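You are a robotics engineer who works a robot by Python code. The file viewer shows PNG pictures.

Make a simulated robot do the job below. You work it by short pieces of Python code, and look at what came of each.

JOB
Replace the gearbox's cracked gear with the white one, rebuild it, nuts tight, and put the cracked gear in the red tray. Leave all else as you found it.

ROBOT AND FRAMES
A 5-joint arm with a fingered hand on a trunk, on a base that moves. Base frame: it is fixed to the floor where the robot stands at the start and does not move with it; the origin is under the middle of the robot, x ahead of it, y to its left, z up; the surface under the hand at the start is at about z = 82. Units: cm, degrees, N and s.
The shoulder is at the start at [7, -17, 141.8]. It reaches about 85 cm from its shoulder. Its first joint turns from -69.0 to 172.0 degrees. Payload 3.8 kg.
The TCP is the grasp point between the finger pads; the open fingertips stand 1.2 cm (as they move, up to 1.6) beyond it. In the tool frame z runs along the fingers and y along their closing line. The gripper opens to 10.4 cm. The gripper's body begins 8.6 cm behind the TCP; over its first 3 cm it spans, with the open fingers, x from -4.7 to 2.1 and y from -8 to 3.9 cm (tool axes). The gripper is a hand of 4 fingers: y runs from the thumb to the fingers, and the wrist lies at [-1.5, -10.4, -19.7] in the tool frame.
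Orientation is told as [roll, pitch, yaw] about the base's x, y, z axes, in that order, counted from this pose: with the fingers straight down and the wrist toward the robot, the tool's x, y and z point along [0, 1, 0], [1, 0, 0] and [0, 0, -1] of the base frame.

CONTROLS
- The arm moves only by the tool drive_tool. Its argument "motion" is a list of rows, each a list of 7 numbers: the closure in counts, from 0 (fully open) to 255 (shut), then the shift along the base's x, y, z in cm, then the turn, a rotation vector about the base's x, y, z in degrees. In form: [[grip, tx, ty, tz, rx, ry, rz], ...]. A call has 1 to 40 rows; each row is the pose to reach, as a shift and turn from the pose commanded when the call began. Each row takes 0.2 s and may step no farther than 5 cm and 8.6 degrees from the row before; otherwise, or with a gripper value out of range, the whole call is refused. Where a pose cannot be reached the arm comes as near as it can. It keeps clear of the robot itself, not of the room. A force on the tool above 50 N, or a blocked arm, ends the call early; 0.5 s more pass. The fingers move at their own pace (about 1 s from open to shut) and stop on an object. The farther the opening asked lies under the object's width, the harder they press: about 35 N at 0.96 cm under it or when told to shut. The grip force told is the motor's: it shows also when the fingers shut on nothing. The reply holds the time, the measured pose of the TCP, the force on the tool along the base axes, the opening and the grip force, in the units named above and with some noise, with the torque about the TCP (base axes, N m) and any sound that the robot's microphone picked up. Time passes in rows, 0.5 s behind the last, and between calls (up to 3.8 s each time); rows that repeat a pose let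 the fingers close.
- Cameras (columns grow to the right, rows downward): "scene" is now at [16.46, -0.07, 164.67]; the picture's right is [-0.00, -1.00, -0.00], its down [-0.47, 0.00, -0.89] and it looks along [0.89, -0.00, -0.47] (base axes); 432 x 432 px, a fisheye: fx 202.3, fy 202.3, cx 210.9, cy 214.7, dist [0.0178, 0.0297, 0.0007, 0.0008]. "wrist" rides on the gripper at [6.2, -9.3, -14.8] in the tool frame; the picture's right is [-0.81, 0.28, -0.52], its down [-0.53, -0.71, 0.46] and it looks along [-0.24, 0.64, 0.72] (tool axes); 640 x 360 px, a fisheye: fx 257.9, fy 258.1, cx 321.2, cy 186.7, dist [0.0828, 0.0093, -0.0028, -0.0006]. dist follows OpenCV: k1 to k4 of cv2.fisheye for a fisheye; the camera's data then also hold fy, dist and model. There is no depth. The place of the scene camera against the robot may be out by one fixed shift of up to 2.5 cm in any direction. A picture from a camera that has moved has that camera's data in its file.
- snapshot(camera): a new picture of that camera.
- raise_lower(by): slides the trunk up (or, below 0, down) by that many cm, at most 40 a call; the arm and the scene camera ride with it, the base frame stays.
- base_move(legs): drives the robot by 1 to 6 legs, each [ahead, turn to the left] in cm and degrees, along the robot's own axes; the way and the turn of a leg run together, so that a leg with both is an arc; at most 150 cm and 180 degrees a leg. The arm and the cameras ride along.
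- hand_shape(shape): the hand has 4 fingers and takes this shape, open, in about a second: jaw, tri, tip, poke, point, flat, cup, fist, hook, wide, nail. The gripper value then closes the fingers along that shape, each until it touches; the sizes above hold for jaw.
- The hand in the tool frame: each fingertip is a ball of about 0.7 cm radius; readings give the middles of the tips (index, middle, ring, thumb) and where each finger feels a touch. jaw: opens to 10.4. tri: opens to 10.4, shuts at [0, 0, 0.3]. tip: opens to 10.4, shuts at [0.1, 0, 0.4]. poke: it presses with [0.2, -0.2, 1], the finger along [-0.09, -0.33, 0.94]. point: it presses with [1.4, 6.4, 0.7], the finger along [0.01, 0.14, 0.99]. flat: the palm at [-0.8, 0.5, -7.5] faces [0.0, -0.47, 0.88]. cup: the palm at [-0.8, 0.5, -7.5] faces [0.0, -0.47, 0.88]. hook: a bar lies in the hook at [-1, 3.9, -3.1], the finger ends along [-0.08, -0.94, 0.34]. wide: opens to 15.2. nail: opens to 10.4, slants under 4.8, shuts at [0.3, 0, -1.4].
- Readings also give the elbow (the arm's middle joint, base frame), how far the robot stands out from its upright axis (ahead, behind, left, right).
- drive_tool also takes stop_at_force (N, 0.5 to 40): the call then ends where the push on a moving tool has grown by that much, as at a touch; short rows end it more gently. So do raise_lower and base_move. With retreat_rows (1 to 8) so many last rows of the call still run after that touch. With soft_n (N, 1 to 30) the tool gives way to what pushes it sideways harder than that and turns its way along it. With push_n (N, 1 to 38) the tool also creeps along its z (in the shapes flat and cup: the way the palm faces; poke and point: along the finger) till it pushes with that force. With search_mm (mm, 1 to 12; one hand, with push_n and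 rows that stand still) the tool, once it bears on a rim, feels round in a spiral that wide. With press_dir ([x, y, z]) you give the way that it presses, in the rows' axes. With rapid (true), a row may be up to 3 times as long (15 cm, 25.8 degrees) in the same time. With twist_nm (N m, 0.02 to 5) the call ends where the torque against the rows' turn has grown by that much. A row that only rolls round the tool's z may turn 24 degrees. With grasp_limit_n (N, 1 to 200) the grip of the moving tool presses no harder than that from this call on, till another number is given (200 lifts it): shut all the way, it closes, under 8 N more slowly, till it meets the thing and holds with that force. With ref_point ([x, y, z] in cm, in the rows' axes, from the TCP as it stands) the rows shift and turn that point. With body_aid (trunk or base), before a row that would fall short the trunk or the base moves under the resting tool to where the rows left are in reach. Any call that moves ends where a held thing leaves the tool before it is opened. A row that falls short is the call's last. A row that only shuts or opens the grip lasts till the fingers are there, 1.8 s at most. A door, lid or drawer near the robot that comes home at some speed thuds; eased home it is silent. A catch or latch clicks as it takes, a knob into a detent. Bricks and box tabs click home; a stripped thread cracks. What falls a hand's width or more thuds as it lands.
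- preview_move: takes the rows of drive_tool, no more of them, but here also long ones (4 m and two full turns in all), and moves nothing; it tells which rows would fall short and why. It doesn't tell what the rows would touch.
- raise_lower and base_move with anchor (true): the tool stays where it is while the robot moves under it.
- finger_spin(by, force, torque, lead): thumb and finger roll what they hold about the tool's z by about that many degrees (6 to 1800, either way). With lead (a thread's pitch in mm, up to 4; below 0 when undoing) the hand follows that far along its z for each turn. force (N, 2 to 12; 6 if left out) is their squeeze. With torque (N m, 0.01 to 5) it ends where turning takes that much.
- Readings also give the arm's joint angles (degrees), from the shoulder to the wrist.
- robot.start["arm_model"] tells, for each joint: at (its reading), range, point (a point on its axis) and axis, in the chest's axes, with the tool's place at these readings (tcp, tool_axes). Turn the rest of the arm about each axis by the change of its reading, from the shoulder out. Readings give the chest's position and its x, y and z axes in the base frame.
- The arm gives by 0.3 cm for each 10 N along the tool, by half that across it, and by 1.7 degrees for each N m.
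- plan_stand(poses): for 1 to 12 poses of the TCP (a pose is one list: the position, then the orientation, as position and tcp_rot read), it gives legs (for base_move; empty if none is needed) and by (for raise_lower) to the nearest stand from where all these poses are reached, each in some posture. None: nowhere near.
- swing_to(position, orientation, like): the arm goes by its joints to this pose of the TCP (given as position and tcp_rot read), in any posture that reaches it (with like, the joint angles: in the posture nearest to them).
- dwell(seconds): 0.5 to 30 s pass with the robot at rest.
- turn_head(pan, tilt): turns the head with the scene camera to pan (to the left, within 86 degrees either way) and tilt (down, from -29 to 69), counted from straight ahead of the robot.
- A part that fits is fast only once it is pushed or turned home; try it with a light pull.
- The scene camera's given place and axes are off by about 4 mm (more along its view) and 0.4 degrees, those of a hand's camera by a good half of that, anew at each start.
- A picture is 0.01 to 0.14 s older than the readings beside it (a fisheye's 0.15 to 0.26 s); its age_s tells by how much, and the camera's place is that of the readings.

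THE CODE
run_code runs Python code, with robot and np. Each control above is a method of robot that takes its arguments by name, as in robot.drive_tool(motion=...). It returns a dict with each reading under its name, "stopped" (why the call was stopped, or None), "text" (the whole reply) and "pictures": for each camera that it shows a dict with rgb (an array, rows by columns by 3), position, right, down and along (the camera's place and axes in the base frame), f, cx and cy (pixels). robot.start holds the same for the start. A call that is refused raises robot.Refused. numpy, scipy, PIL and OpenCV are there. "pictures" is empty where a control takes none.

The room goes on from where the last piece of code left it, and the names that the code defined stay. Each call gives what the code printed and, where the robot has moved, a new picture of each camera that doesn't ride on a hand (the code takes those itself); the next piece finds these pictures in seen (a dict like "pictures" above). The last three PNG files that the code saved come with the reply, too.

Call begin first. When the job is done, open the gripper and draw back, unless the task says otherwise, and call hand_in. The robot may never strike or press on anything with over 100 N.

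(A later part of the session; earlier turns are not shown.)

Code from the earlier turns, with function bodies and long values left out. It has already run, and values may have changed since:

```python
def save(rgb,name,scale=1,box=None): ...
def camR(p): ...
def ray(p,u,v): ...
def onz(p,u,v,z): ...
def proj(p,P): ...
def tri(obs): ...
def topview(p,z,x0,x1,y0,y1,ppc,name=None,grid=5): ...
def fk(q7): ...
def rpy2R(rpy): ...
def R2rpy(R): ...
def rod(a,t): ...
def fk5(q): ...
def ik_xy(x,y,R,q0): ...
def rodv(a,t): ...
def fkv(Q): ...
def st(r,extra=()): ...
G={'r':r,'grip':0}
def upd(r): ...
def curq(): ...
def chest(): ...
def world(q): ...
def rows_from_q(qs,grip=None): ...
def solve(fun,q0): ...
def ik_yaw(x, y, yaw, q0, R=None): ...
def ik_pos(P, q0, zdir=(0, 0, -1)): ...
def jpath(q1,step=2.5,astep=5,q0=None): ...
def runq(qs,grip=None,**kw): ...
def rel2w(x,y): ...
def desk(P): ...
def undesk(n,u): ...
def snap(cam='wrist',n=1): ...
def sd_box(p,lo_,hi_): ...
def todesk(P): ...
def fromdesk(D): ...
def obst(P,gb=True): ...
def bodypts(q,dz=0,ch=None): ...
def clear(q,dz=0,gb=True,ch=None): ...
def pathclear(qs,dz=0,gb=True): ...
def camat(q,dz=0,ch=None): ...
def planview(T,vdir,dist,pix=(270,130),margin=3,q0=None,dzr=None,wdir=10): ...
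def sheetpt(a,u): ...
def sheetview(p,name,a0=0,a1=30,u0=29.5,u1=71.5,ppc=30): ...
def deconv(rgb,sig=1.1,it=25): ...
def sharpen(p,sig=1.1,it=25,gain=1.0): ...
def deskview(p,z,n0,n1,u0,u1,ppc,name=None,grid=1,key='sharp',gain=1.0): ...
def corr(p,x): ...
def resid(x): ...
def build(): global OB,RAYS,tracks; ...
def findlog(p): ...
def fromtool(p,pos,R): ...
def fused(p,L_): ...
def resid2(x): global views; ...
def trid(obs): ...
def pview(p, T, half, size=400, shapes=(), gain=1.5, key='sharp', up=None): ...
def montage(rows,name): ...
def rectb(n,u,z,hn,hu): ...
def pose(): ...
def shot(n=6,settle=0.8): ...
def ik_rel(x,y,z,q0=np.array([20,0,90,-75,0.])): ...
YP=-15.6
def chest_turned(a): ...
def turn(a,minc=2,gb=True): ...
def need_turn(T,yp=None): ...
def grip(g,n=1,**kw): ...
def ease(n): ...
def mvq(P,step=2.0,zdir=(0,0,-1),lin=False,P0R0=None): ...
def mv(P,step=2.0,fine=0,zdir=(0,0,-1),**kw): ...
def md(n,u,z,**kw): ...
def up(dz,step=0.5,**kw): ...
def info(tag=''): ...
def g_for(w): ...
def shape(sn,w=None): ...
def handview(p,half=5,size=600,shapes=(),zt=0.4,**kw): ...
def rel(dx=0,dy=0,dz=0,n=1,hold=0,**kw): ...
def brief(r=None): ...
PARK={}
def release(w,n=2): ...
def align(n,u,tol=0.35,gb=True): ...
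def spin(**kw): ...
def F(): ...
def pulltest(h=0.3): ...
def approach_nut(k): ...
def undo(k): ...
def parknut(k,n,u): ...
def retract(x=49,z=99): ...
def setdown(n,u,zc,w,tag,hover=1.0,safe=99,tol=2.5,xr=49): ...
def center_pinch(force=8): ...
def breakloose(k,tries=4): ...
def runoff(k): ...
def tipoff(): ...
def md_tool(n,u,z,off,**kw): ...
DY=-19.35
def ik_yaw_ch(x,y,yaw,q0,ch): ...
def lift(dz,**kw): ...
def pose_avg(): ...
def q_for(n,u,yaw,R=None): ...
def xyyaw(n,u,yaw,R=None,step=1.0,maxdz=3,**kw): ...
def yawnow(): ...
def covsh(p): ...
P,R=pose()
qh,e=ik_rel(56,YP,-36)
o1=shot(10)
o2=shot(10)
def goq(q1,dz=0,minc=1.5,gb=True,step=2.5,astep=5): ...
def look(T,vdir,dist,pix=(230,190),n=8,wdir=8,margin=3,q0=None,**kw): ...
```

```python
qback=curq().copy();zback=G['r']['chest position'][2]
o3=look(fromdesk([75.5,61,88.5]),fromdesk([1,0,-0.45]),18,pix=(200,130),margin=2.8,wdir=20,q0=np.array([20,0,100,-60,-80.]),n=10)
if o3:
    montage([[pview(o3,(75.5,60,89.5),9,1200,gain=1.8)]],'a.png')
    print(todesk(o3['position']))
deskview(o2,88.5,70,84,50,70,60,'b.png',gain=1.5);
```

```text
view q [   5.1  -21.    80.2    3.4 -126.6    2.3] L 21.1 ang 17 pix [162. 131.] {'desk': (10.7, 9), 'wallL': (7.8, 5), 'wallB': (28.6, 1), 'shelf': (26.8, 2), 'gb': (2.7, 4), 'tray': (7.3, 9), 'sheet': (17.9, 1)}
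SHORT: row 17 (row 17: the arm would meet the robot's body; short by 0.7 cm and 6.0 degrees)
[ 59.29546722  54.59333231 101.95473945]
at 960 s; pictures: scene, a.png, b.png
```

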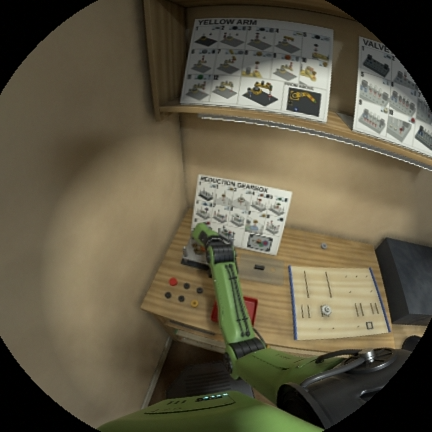

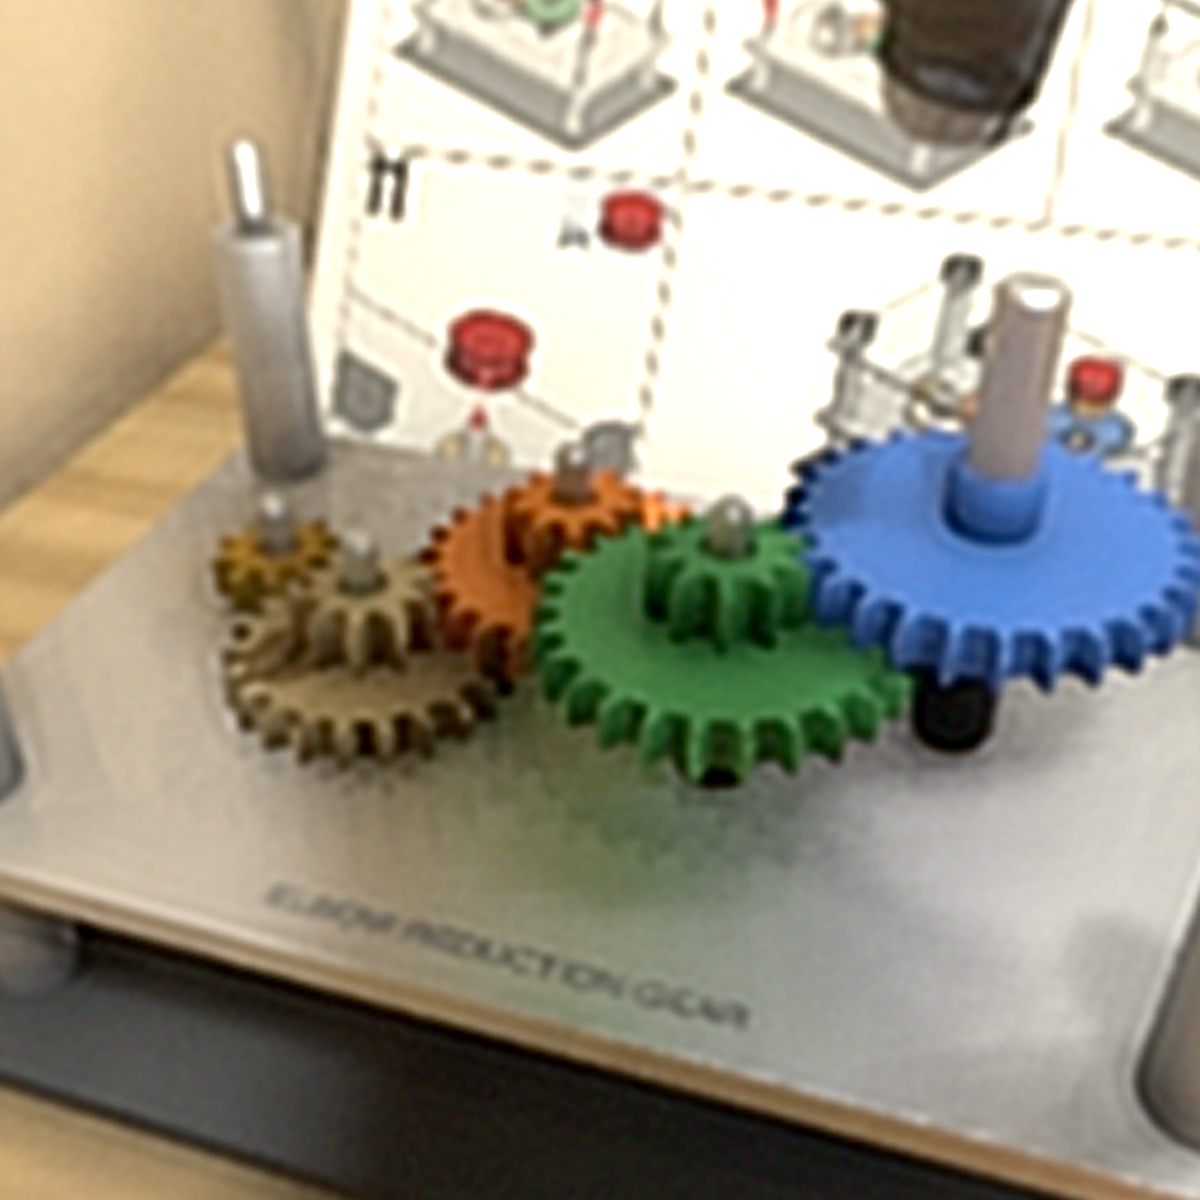

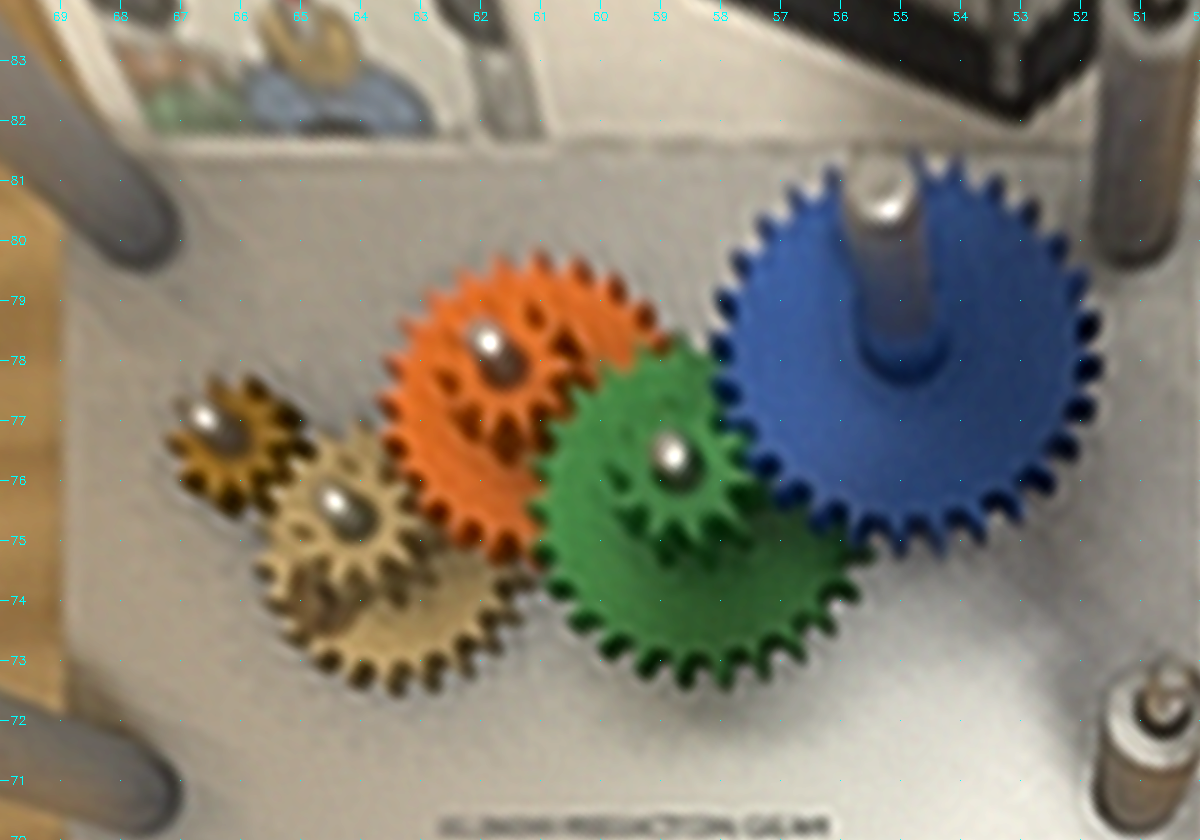

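```python
r=goq(qback,zback-G['r']['chest position'][2]);info()
def pv_inv(p,T,half,size,x,y):
    Tw=fromdesk(T);o=np.array(p['position']);d=Tw-o;d/=np.linalg.norm(d)
    upv=np.array([0,0,1.]) if abs(d[2])<0.97 else fromdesk([1,0,0])
    rt=np.cross(d,upv);rt/=np.linalg.norm(rt);dn=np.cross(d,rt)
    return proj(p,Tw+(x-size/2)/(size/2)*half*rt+(y-size/2)/(size/2)*half*dn)
PIN={}
for k,a,b,c in [('brass',(76.95,66.52),(77.05,66.62),(272,505)),('cream',(75.27,64.12),(75.65,64.42),(360,543)),('orange',(77.6,61.35),(78.3,61.85),(573,455)),('green',(75.53,58.1),(76.43,58.8),(732,511)),('blue',(78.85,53.9),(80.85,55.33),(1036,293))]:
    X,e=tri([(o1,*proj(o1,fromdesk([*a,88.5]))),(o2,*proj(o2,fromdesk([*b,88.5]))),(o3,*pv_inv(o3,(75.5,60,89.5),9,1200,*c))]);PIN[k]=todesk(X);print(k,PIN[k].round(2),e)
ks=list(PIN);print([np.linalg.norm(PIN[ks[i]][:2]-PIN[ks[i+1]][:2]).round(2) for i in range(4)])
NT=dict(brass=10,cream=20,orange=22,green=24,blue=26)
def circ(k,z,r): return (PIN[k][0],PIN[k][1],z,r)
sh=[circ('brass',88.0,1.2),circ('cream',88.0,2.2),circ('cream',89.0,1.2),circ('orange',89.0,2.4),circ('orange',90.0,1.2),circ('green',90.0,2.6),circ('green',91.0,1.2),circ('blue',91.0,2.8)]
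montage([[pview(o3,(75.5,60,89.5),8.5,1200,gain=1.5,shapes=sh)]],'a.png')
montage([[pview(o1,(75.8,59.5,89.5),8.5,1200,gain=1.3,shapes=sh)]],'b.png')
```

```text
t 965.8 desk [76.08 50.09 99.99] rpy [-0.2  0.3  0.4] F [0.0, 1.5, 0.1] T [0.02, 0.03, 0.03] w 5.84 gf 0.0 {}
brass [76.76 66.26 89.15] [array([-0.3,  0.1]), array([ 0.2, -0.4]), array([-0.3,  0.2])]
cream [74.99 63.65 90.06] [array([-0.1,  0.2]), array([ 0.1, -0.3]), array([-0.2,  0.1])]
orange [76.92 60.89 91.03] [array([-0.1,  0.2]), array([-0. , -0.4]), array([-0.2,  0.2])]
green [74.91 57.94 91.82] [array([-0.3,  0.4]), array([ 0.4, -0.5]), array([-0.3,  0. ])]
blue [76.91 54.66 94.54] [array([-0.3,  0.7]), array([ 0.6, -0.6]), array([-0.4, -0.3])]
[np.float64(3.16), np.float64(3.37), np.float64(3.56), np.float64(3.84)]
at 966 s; pictures: scene, a.png, b.png
```

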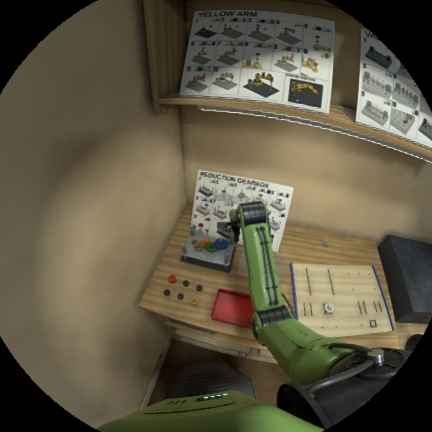

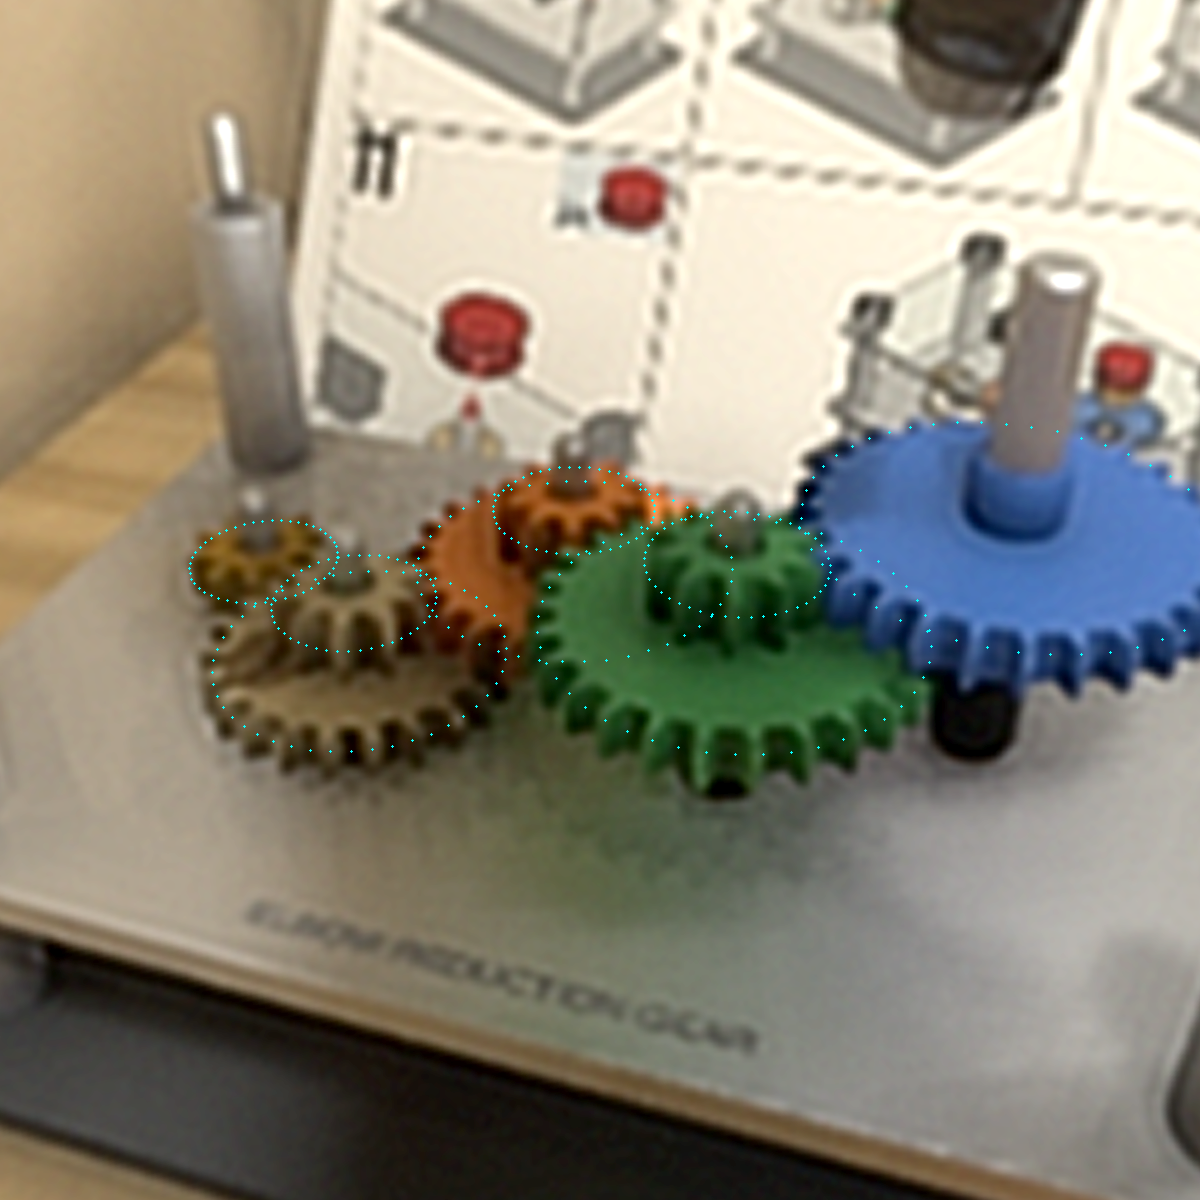

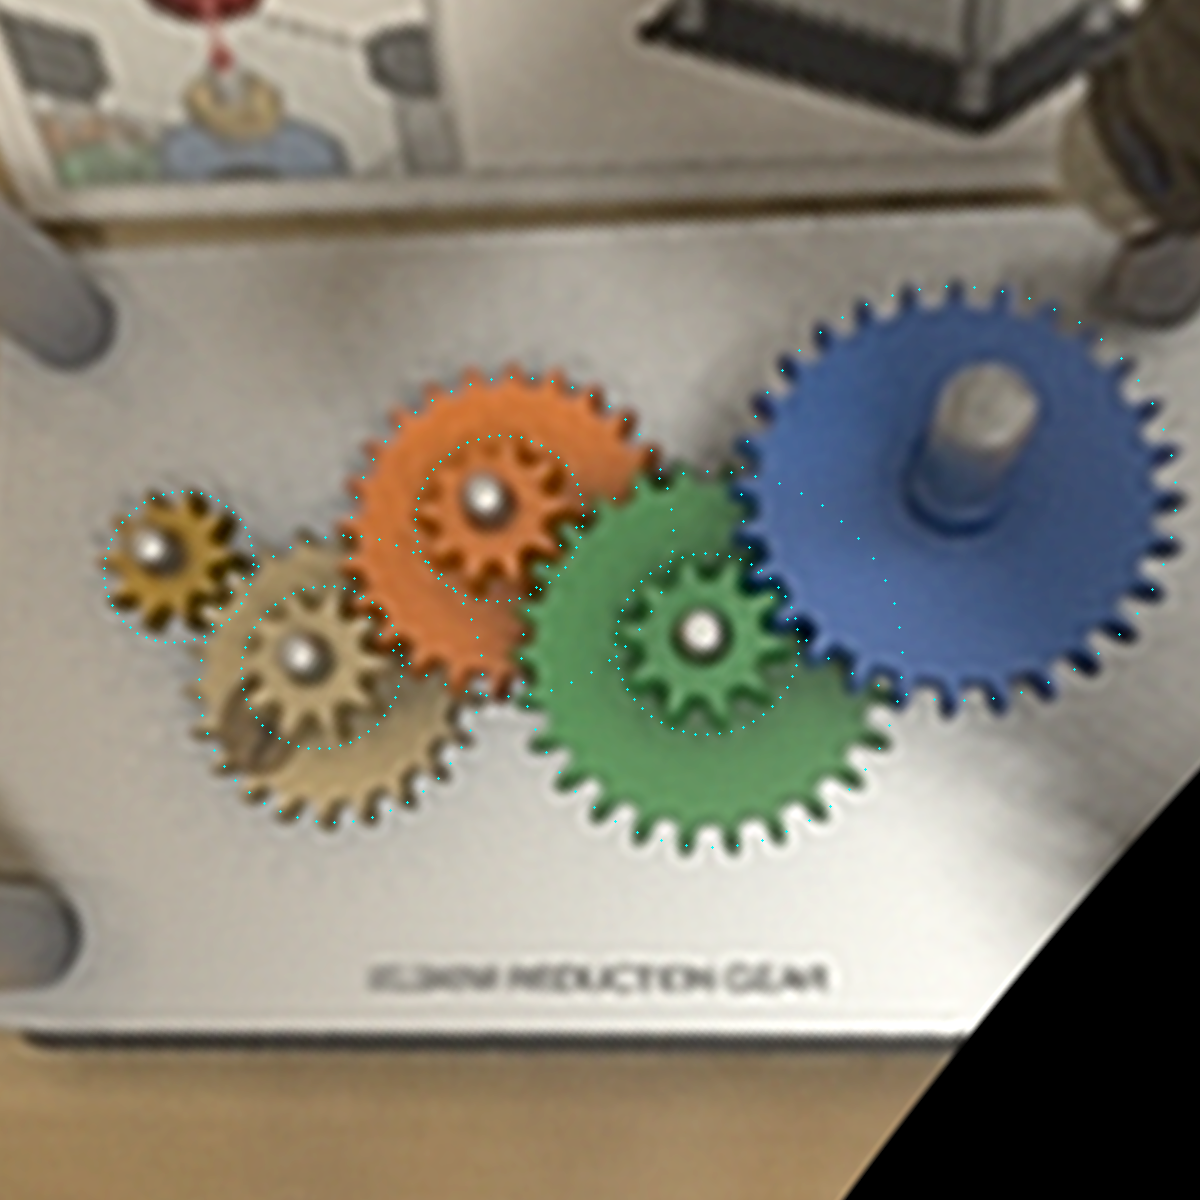

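```python
PIN['blue'][:2]=(76.84,54.74)
BL=tuple(PIN['blue'][:2])
retract(52,100);align(*BL);shape('tri',2.8)
md_tool(*BL,97.5,(0,0.2),fine=1);md_tool(*BL,93.6,(0,0.2),step=0.6,fine=1,stop_at_force=3);brief()
pb_0=shot()
grip(g_for(0),4,grasp_limit_n=7);upd(robot.dwell(seconds=0.6));brief();print(G['r']['fingertips'])
pb_1=shot()
r=md_tool(*BL,94.4,(0,0.2),step=0.2,stop_at_force=3);brief()
pb_2=shot()
montage([[pview(q_,(*BL,92),4.5,460,gain=1.6,shapes=[circ('blue',91.1,2.8)]) for q_ in (pb_0,pb_1,pb_2)]],'a.png')
```

```text
heading [26.12, 34.14, 6.8] left 0.05
[76.68 54.66 93.57] F [0.9, 0.6, 1.1] T [-0.02, 0.02, 0.03] w 2.79 gf 0.0 None {}
[76.69 54.67 93.6 ] F [2.98, -0.05, 0.74] T [-0.03, -0.02, 0.04] w 0.0 gf 6.8 [[0.5, 0.21, 0.44], [-0.31, 0.44, 0.85], None, [0.01, -0.37, 0.27]] {}
[[0.9, 0.43, 0.46], [-0.93, 0.69, 0.35], [-2.51, -0.58, -6.51], [-0.01, -0.9, 0.31]]
STOPPED: stopped in row 5: the force on the tool changed by as much as was asked; the commanded pose now lies on the row's line, as far along as the tool got
[76.69 54.66 93.74] F [2.0, 1.2, -0.9] T [0.02, -0.03, 0.01] w 0.0 gf 6.5 [[0.34, 0.19, 0.59], [-0.47, 0.41, 0.64], None, [0.0, -0.42, 0.21]] {'stopped in row 5': "the force on the tool changed by as much as was asked; the commanded pose now lies on the row's line, as far along as the tool got"}
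at 988 s; pictures: scene, a.png
```

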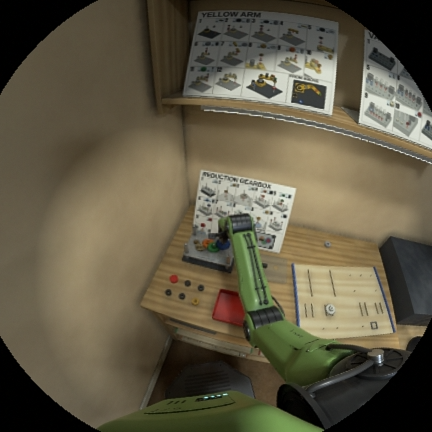

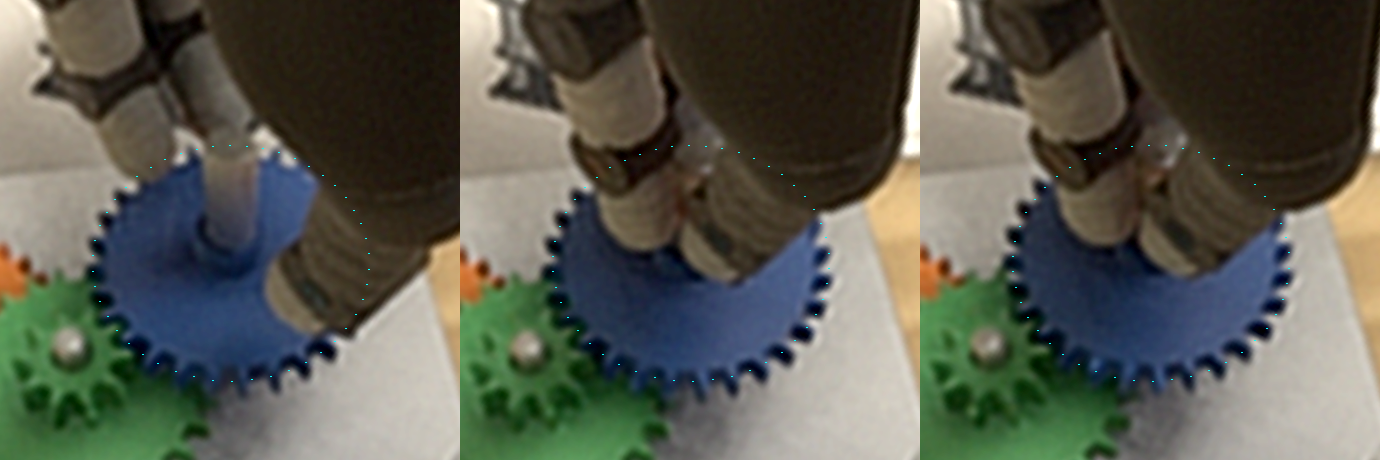

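```python
def Fm(t=0.8):
    upd(robot.dwell(seconds=t));return F()
def null(tol=0.5,gain=0.06,it=6,v=True):
    for i in range(it):
        f=Fm();fh=chest()[1].T@f
        if v: print('  null',todesk(pose()[0]).round(2),fh.round(2))
        if np.hypot(*fh[:2])<tol: break
        d=np.clip(fh[:2]*gain,-0.15,0.15);rel(d[0],d[1],0,hold=1)
    return f
null()
for i in range(6):
    r=rel(dz=0.4,n=3,stop_at_force=3);null(tol=0.8,it=3)
brief();p=shot()
montage([[pview(p,(*BL,92),5,800,gain=1.6,shapes=[circ('blue',91.1,2.8)])]],'a.png')
```

```text
null [76.7  54.66 93.74] [ 2.73 -0.04  0.08]
  null [76.74 54.72 93.78] [ 1.9  -0.01  0.39]
  null [76.89 54.74 93.64] [-0.02 -0.3  -0.2 ]
  null [76.88 54.75 94.11] [-0.13 -0.01 -0.67]
  null [76.96 54.78 94.62] [ 0.08 -0.2  -0.01]
  null [76.9  54.73 94.94] [ 0.39 -0.49 -0.31]
  null [76.84 54.75 95.38] [ 0.13 -0.29  0.1 ]
  null [76.93 54.74 95.74] [-0.07  0.17 -0.01]
  null [76.88 54.77 96.11] [ 0.24 -0.07 -0.25]
[76.88 54.77 96.11] F [0.25, -0.04, -0.25] T [-0.01, 0.0, -0.01] w 0.0 gf 5.3 [[0.43, 0.15, 0.41], [-0.41, 0.27, 0.5], None, [-0.11, -0.44, 0.31]] {}
at 1004 s; pictures: scene, a.png
```

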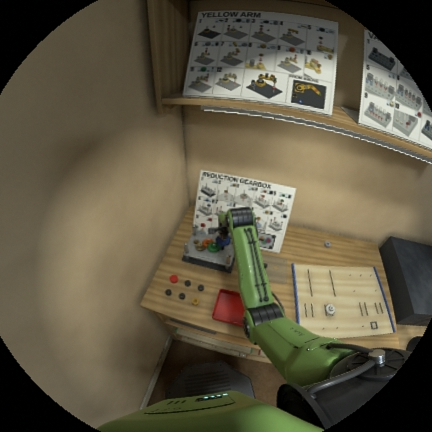

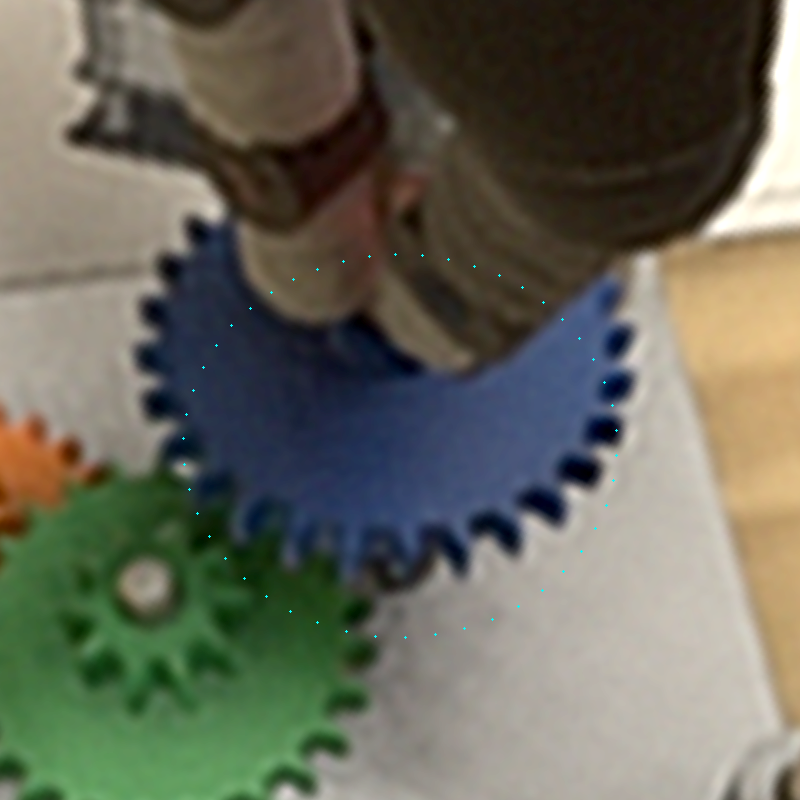

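```python
r=up(2.0,0.4,stop_at_force=2.5);brief();up(3,1);pb_3=shot();brief()
p,c=setdown(65,30,85.35,2.8,'blue',safe=101,xr=52,hover=1.2)
montage([[pview(pb_3,(*BL,90),5,700,gain=1.6),pview(p,(c[0],c[1],83.5),5,700,gain=2,shapes=[(c[0],c[1],82.85,2.8)])]],'a.png')
```

```text
[76.86 54.68 98.19] F [-0.3, 0.0, -0.7] T [0.0, -0.02, 0.0] w 0.0 gf 4.6 [[0.35, 0.04, 0.44], [-0.38, 0.27, 0.5], None, [0.0, -0.51, 0.3]] {}
[ 76.84  54.77 101.17] F [0.1, 0.15, -0.16] T [0.0, 0.02, -0.01] w 0.0 gf 5.3 [[0.53, 0.19, 0.36], [-0.47, 0.23, 0.53], None, [-0.05, -0.48, 0.31]] {}
heading [25.75, 34.14, -14.4] left -0.05
STOPPED: stopped in row 12: the force on the tool changed by as much as was asked; the commanded pose now lies on the row's line, as far along as the tool got
[65.08 30.01 85.4 ] F [-0.2, 0.0, 1.5] T [-0.03, -0.04, 0.0] w 0.0 gf 4.7 [[0.34, 0.26, 0.45], [-0.52, 0.34, 0.7], None, [0.08, -0.49, 0.26]] {'stopped in row 12': "the force on the tool changed by as much as was asked; the commanded pose now lies on the row's line, as far along as the tool got"}
[64.92 30.03 85.32] F [0.01, 0.07, -0.26] T [0.0, 0.02, -0.02] w 2.78 gf 0.0 None {}
at 1029 s; pictures: scene, a.png
```

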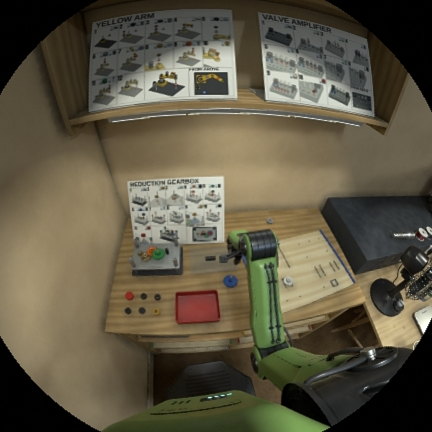

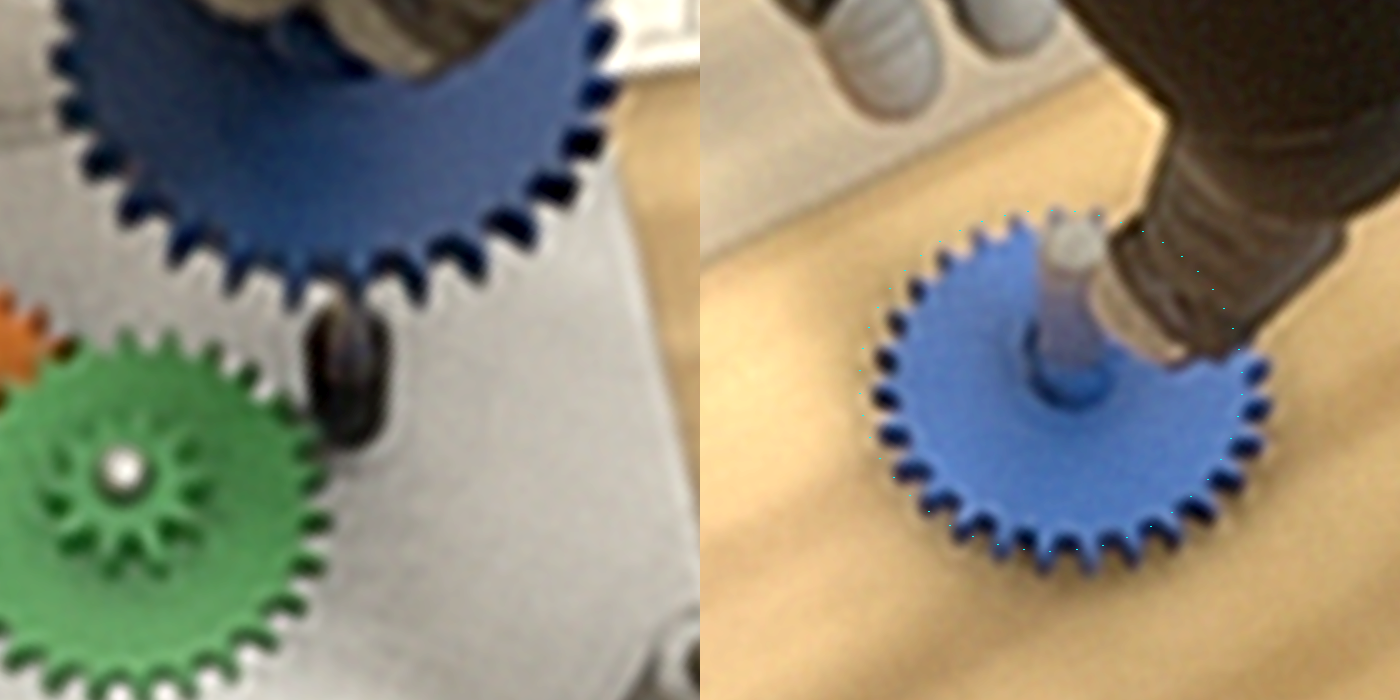

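```python
GR=tuple(PIN['green'][:2])
retract(52,101);align(*GR);shape('tip',3.2)
md(*GR,99);md(*GR,96,fine=1);pg_0=shot()
montage([[pview(pg_0,(75.5,58,90.5),5,900,gain=1.5,shapes=[circ('green',90.1,2.6),circ('green',91.15,1.2),circ('blue',90.25,0.55),circ('blue',92.0,0.25)])]],'a.png')
md(*GR,92.2,step=0.6,fine=1,stop_at_force=3);brief()
r=up(-1.3,0.1,stop_at_force=1.5);brief();print(G['r']['fingertips'])
pg_1=shot()
montage([[pview(pg_1,(*GR,90.5),4,800,gain=1.8,shapes=[circ('green',90.1,2.6),circ('green',91.15,1.2)])]],'b.png')
```

```text
heading [26.14, 34.34, 10.3] left 0.12
[74.99 57.92 92.15] F [0.4, -0.4, -0.5] T [-0.03, -0.01, -0.02] w 2.97 gf 0.1 None {}
STOPPED: stopped in row 11: the force on the tool changed by as much as was asked; the commanded pose now lies on the row's line, as far along as the tool got
[75.03 57.92 91.34] F [-0.3, 0.1, 1.1] T [-0.02, 0.0, 0.03] w 3.36 gf 0.0 None {'stopped in row 11': "the force on the tool changed by as much as was asked; the commanded pose now lies on the row's line, as far along as the tool got"}
[[-0.03, 2.3, 0.44], [-0.89, -0.4, -4.65], [-2.49, -0.65, -5.47], [0.01, -2.47, 0.28]]
at 1048 s; pictures: scene, a.png, b.png
```

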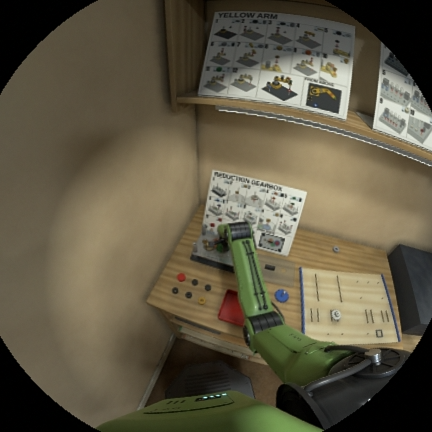

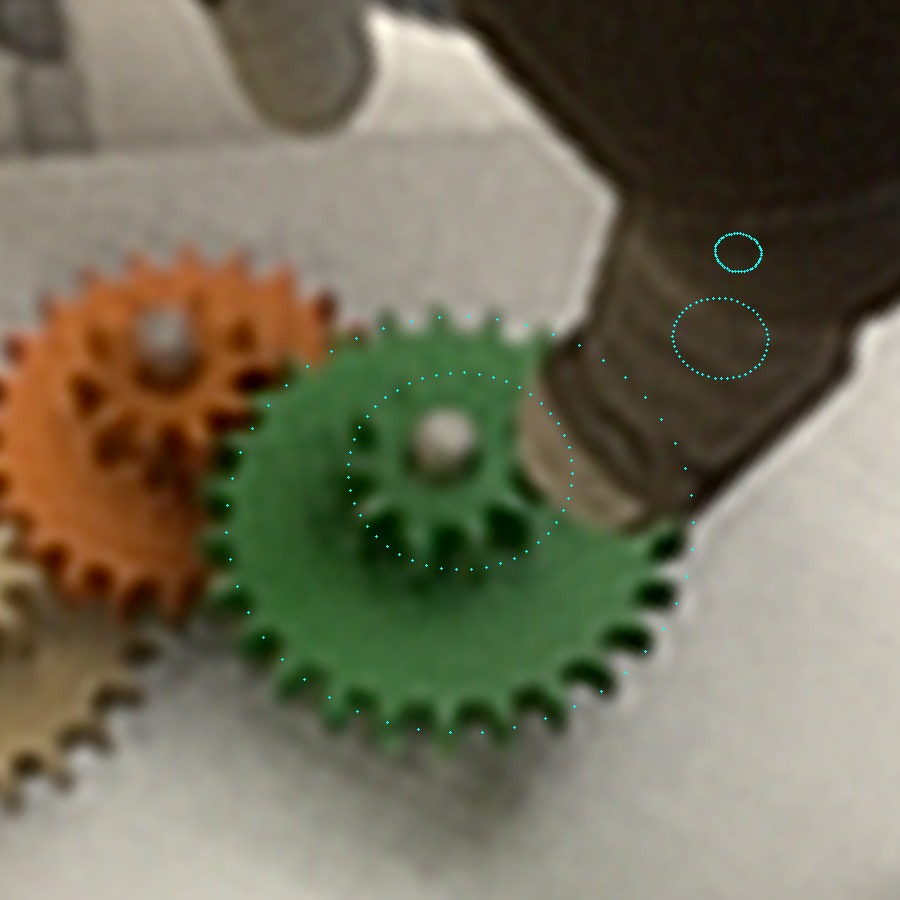

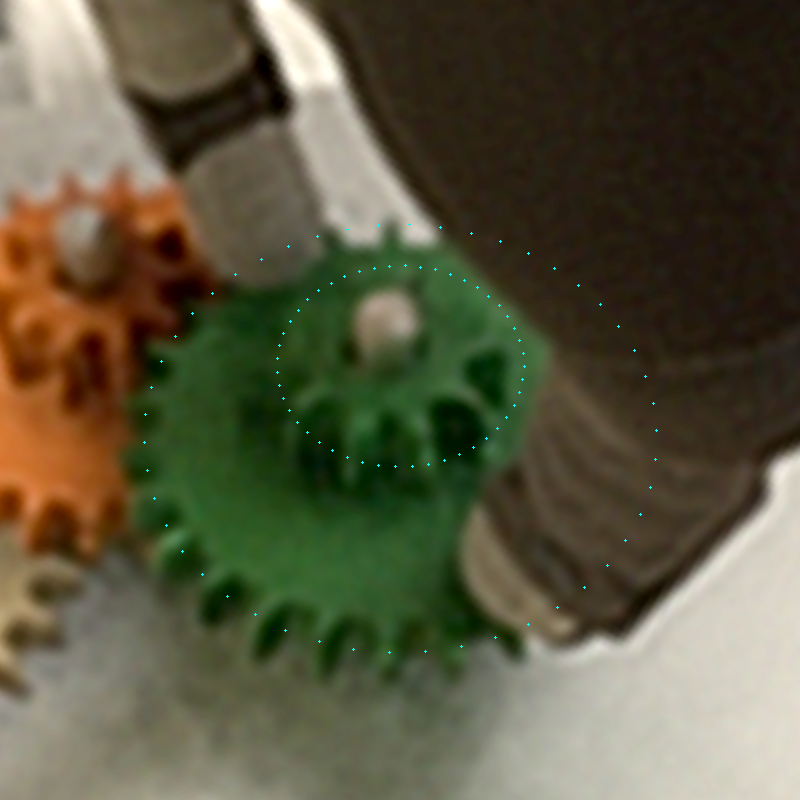

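```python
for k in ('brass','cream','orange','green'): PIN[k][1]+=0.14
GR=tuple(PIN['green'][:2])
md(*GR,91.45,fine=2);brief()
def pinch(w,f,push=2,n=5):
    G['grip']=g_for(w)
    r=upd(robot.drive_tool(motion=[[G['grip'],0,0,0,0,0,0]]*2,push_n=push,grasp_limit_n=f) if False else robot.drive_tool(motion=[[G['grip'],0,0,0,0,0,0]]*n,grasp_limit_n=f,push_n=push))
    upd(robot.dwell(seconds=0.6));brief();print(G['r']['fingertips'])
r=upd(robot.drive_tool(motion=[[G['grip'],0,0,0,0,0,0]]*4,push_n=1.5));brief()
pinch(1.0,7,1.5)
pg_2=shot()
rel(dz=0.15,hold=1);null()
r=rel(dz=0.4,n=3,stop_at_force=3);null();brief()
pg_3=shot()
montage([[pview(q_,(*GR,90.5),3.5,700,gain=1.8,shapes=[circ('green',90.1,2.6),circ('green',91.15,1.2)]) for q_ in (pg_2,pg_3)]],'b.png')
```

```text
[74.85 58.14 91.44] F [0.5, 0.6, 0.6] T [-0.02, 0.0, 0.0] w 3.12 gf 0.0 None {}
[74.9  58.11 91.32] F [0.0, -0.01, 0.15] T [-0.01, 0.02, -0.03] w 3.1 gf 0.0 [[0.34, 2.61, 1.3], None, None, [-0.19, -2.63, 1.02]] {}
[74.91 58.09 91.32] F [0.01, -0.61, 1.95] T [-0.03, -0.02, -0.04] w 2.08 gf 3.8 [[0.16, 1.33, 0.5], None, None, [0.29, -1.22, 0.39]] {}
[[0.18, 1.64, 0.46], [-0.8, -0.27, -5.66], [-2.5, -0.46, -6.27], [0.02, -1.66, 0.22]]
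  null [74.92 58.13 91.38] [ 0.19 -0.36 -0.15]
  null [74.94 58.05 91.76] [ 0.43 -0.39 -0.34]
  null [74.94 58.05 91.76] [ 0.2  -0.58 -0.54]
  null [74.94 58.05 91.76] [ 0.41 -0.44 -0.32]
  null [74.97 57.98 91.82] [-0.55  0.46  0.2 ]
  null [74.97 57.98 91.82] [-0.57  0.34 -0.28]
  null [74.88 58.01 91.72] [ 0.28 -0.26  0.14]
[74.88 58.01 91.72] F [0.32, -0.21, 0.14] T [0.03, -0.04, 0.03] w 1.97 gf 3.4 [[0.16, 1.22, 0.46], None, None, [0.11, -1.09, 0.26]] {}
at 1066 s; pictures: scene, b.png
```

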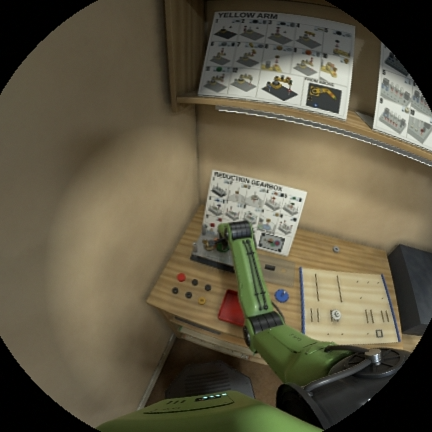

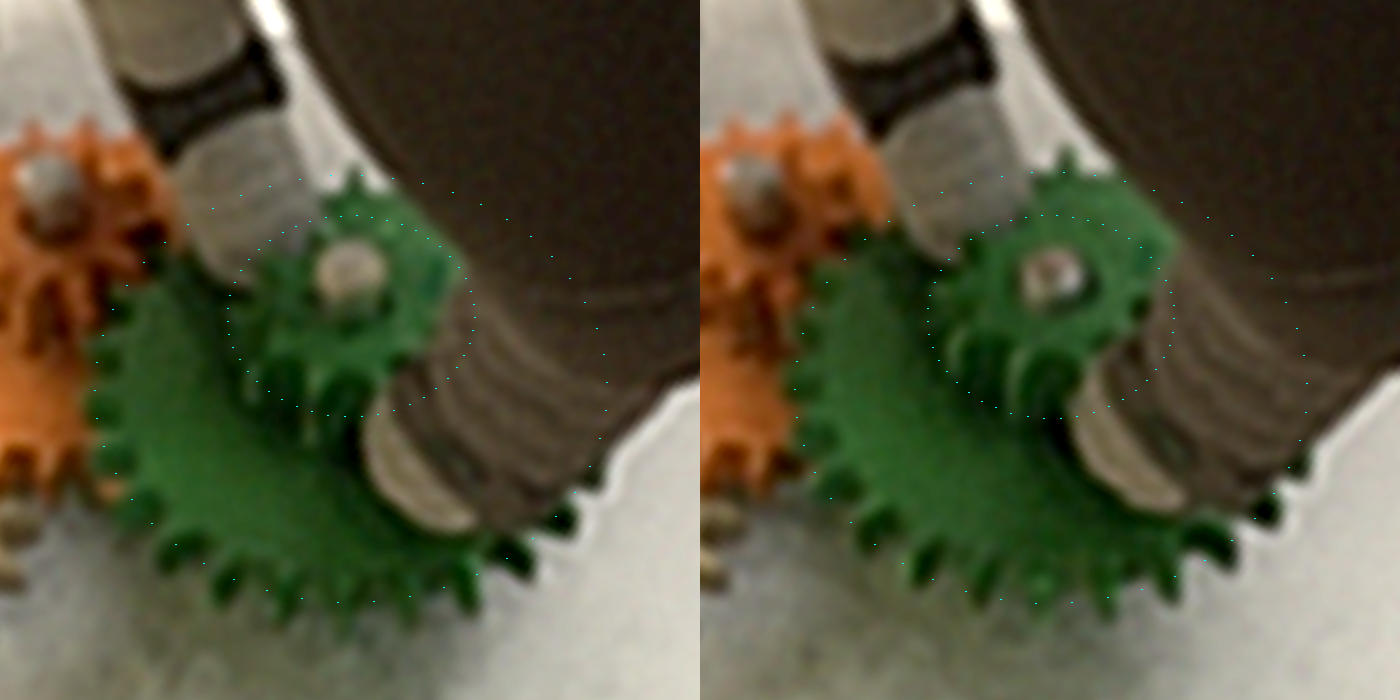

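```python
def draw_off(c,z0,h,step=0.5):
    z=z0
    while z<z0+h:
        z+=step;r=md(c[0],c[1],z,step=0.2,stop_at_force=2.5)
        if r['stopped']: brief();return False
        if not r.get('touch'): print('lost');return False
    brief();return True
ok=draw_off((74.92,58.04),91.75,3.0)
pg_4=shot()
montage([[pview(pg_4,(*GR,92.5),4.5,800,gain=1.8)]],'a.png')
```

```text
[74.94 57.99 94.65] F [0.2, -0.4, -0.8] T [-0.01, -0.01, 0.04] w 1.69 gf 3.0 [[0.13, 1.26, 0.4], None, None, [0.12, -1.2, 0.32]] {}
at 1074 s; pictures: scene, a.png
```

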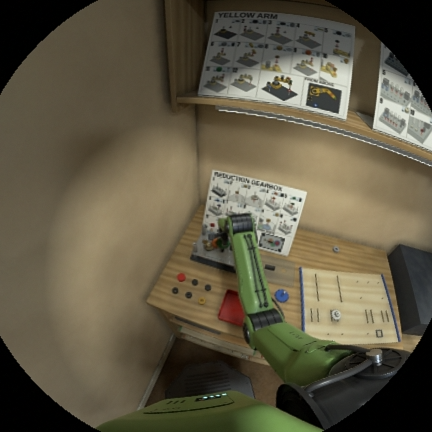

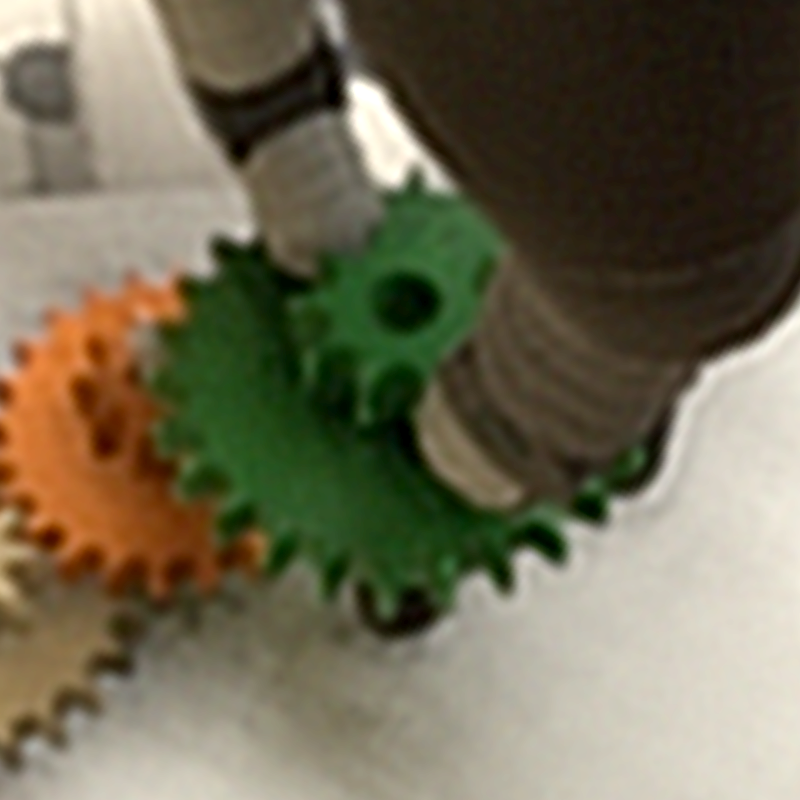

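```python
up(6,1.0);pg_5=shot();brief()
p,c=setdown(57,30.5,84.05,3.2,'green',safe=101,xr=52)
montage([[pview(pg_5,(*GR,90),5,700,gain=1.6),pview(p,(c[0],c[1],83.5),5,700,gain=2,shapes=[(c[0],c[1],82.85,2.6),(c[0],c[1],83.9,1.2)])]],'a.png')
```

```text
[ 74.89  58.03 100.62] F [0.19, 0.02, -0.27] T [-0.02, -0.03, -0.03] w 1.69 gf 3.2 [[0.13, 1.23, 0.38], None, None, [0.09, -1.13, 0.41]] {}
heading [25.79, 34.16, -12.5] left 0.02
STOPPED: stopped in row 10: the force on the tool changed by as much as was asked; the commanded pose now lies on the row's line, as far along as the tool got
[57.05 30.54 84.16] F [0.4, 0.3, 1.0] T [0.01, -0.01, -0.03] w 1.74 gf 7.0 [[0.01, 1.19, 0.35], None, None, [0.1, -1.04, 0.32]] {'stopped in row 10': "the force on the tool changed by as much as was asked; the commanded pose now lies on the row's line, as far along as the tool got"}
[57.06 30.53 84.12] F [0.26, -0.34, 0.22] T [-0.02, 0.04, 0.02] w 3.11 gf 0.0 None {}
at 1100 s; pictures: scene, a.png
```

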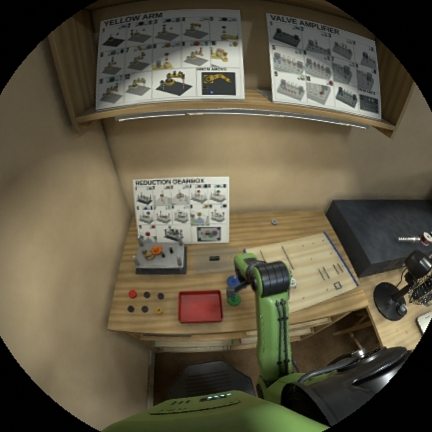

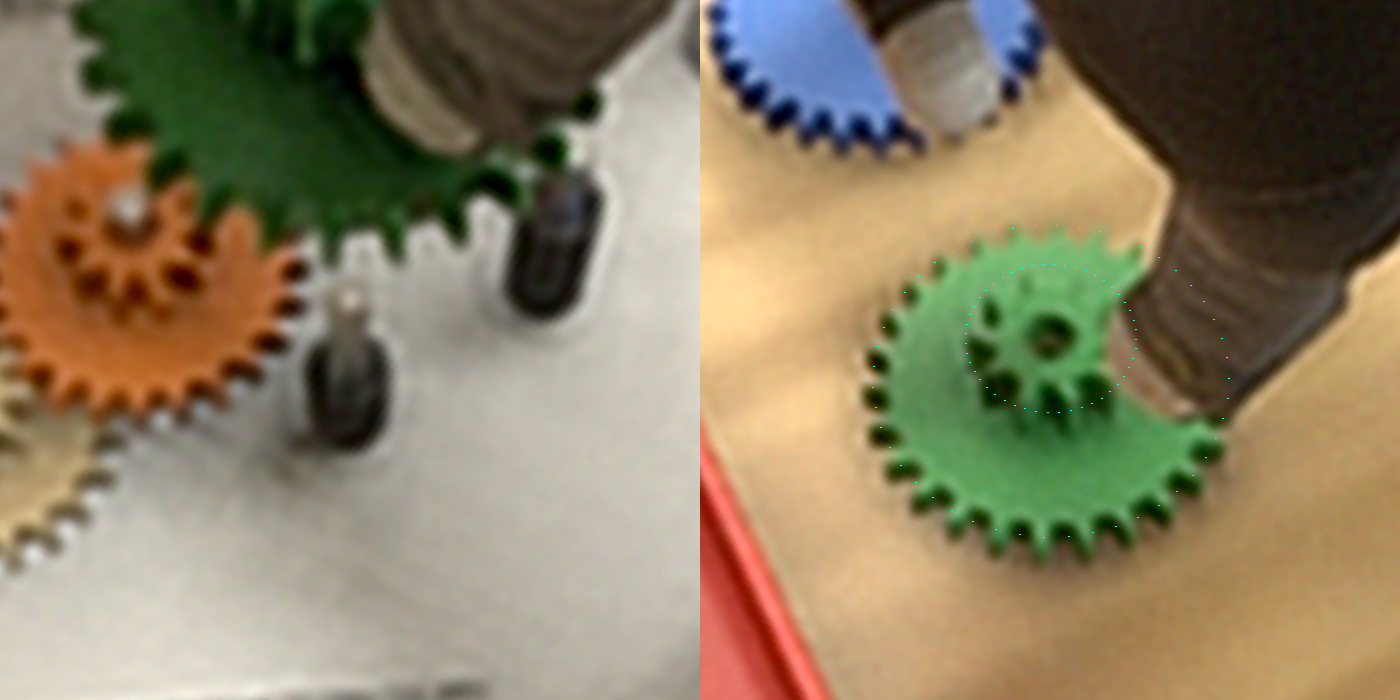

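```python
def heading_for(n,u,z,yawd):
    h0=G['r']['robot x, y, heading'][2];T=fromdesk([n,u,z]);best=None
    for a in np.arange(-10,32,1.0)+need_turn(T):
        c,A=chest_turned(a);q,e=ik_rel(*(A.T@(T-c)))
        if e>0.01: continue
        y=R2rpy(A@fk5(q)[1])[2]-DY
        if best is None or abs(y-yawd)<best[0]: best=(abs(y-yawd),a,y,q)
    print('turn',round(best[1],1),'heading',round(h0+best[1],1),'yaw',round(best[2],1),best[3].round());return best[1]
OR=tuple(PIN['orange'][:2])
retract(52,101);turn(heading_for(*OR,90.3,20))
md(*OR,99);md(*OR,95.5,fine=1);po_0=shot();info()
montage([[pview(po_0,(75.8,61.5,89.5),5,900,gain=1.5,shapes=[circ('orange',89.1,2.4),circ('orange',90.2,1.2),circ('orange',91.0,0.2),circ('cream',88.15,2.2),circ('cream',89.3,1.2),circ('green',89.3,0.55),circ('green',91.9,0.2)])]],'a.png')
```

```text
turn 37.2 heading 24.7 yaw 20.3 [ 21.  14.  82. -68.  23.]
 t 1110.9 desk [76.88 61.01 95.39] rpy [ 0.1 -0.  -0.5] F [0.14, -0.28, 0.0] T [-0.03, 0.0, 0.01] w 3.11 gf 0.1 {}
at 1111 s; pictures: scene, a.png
```

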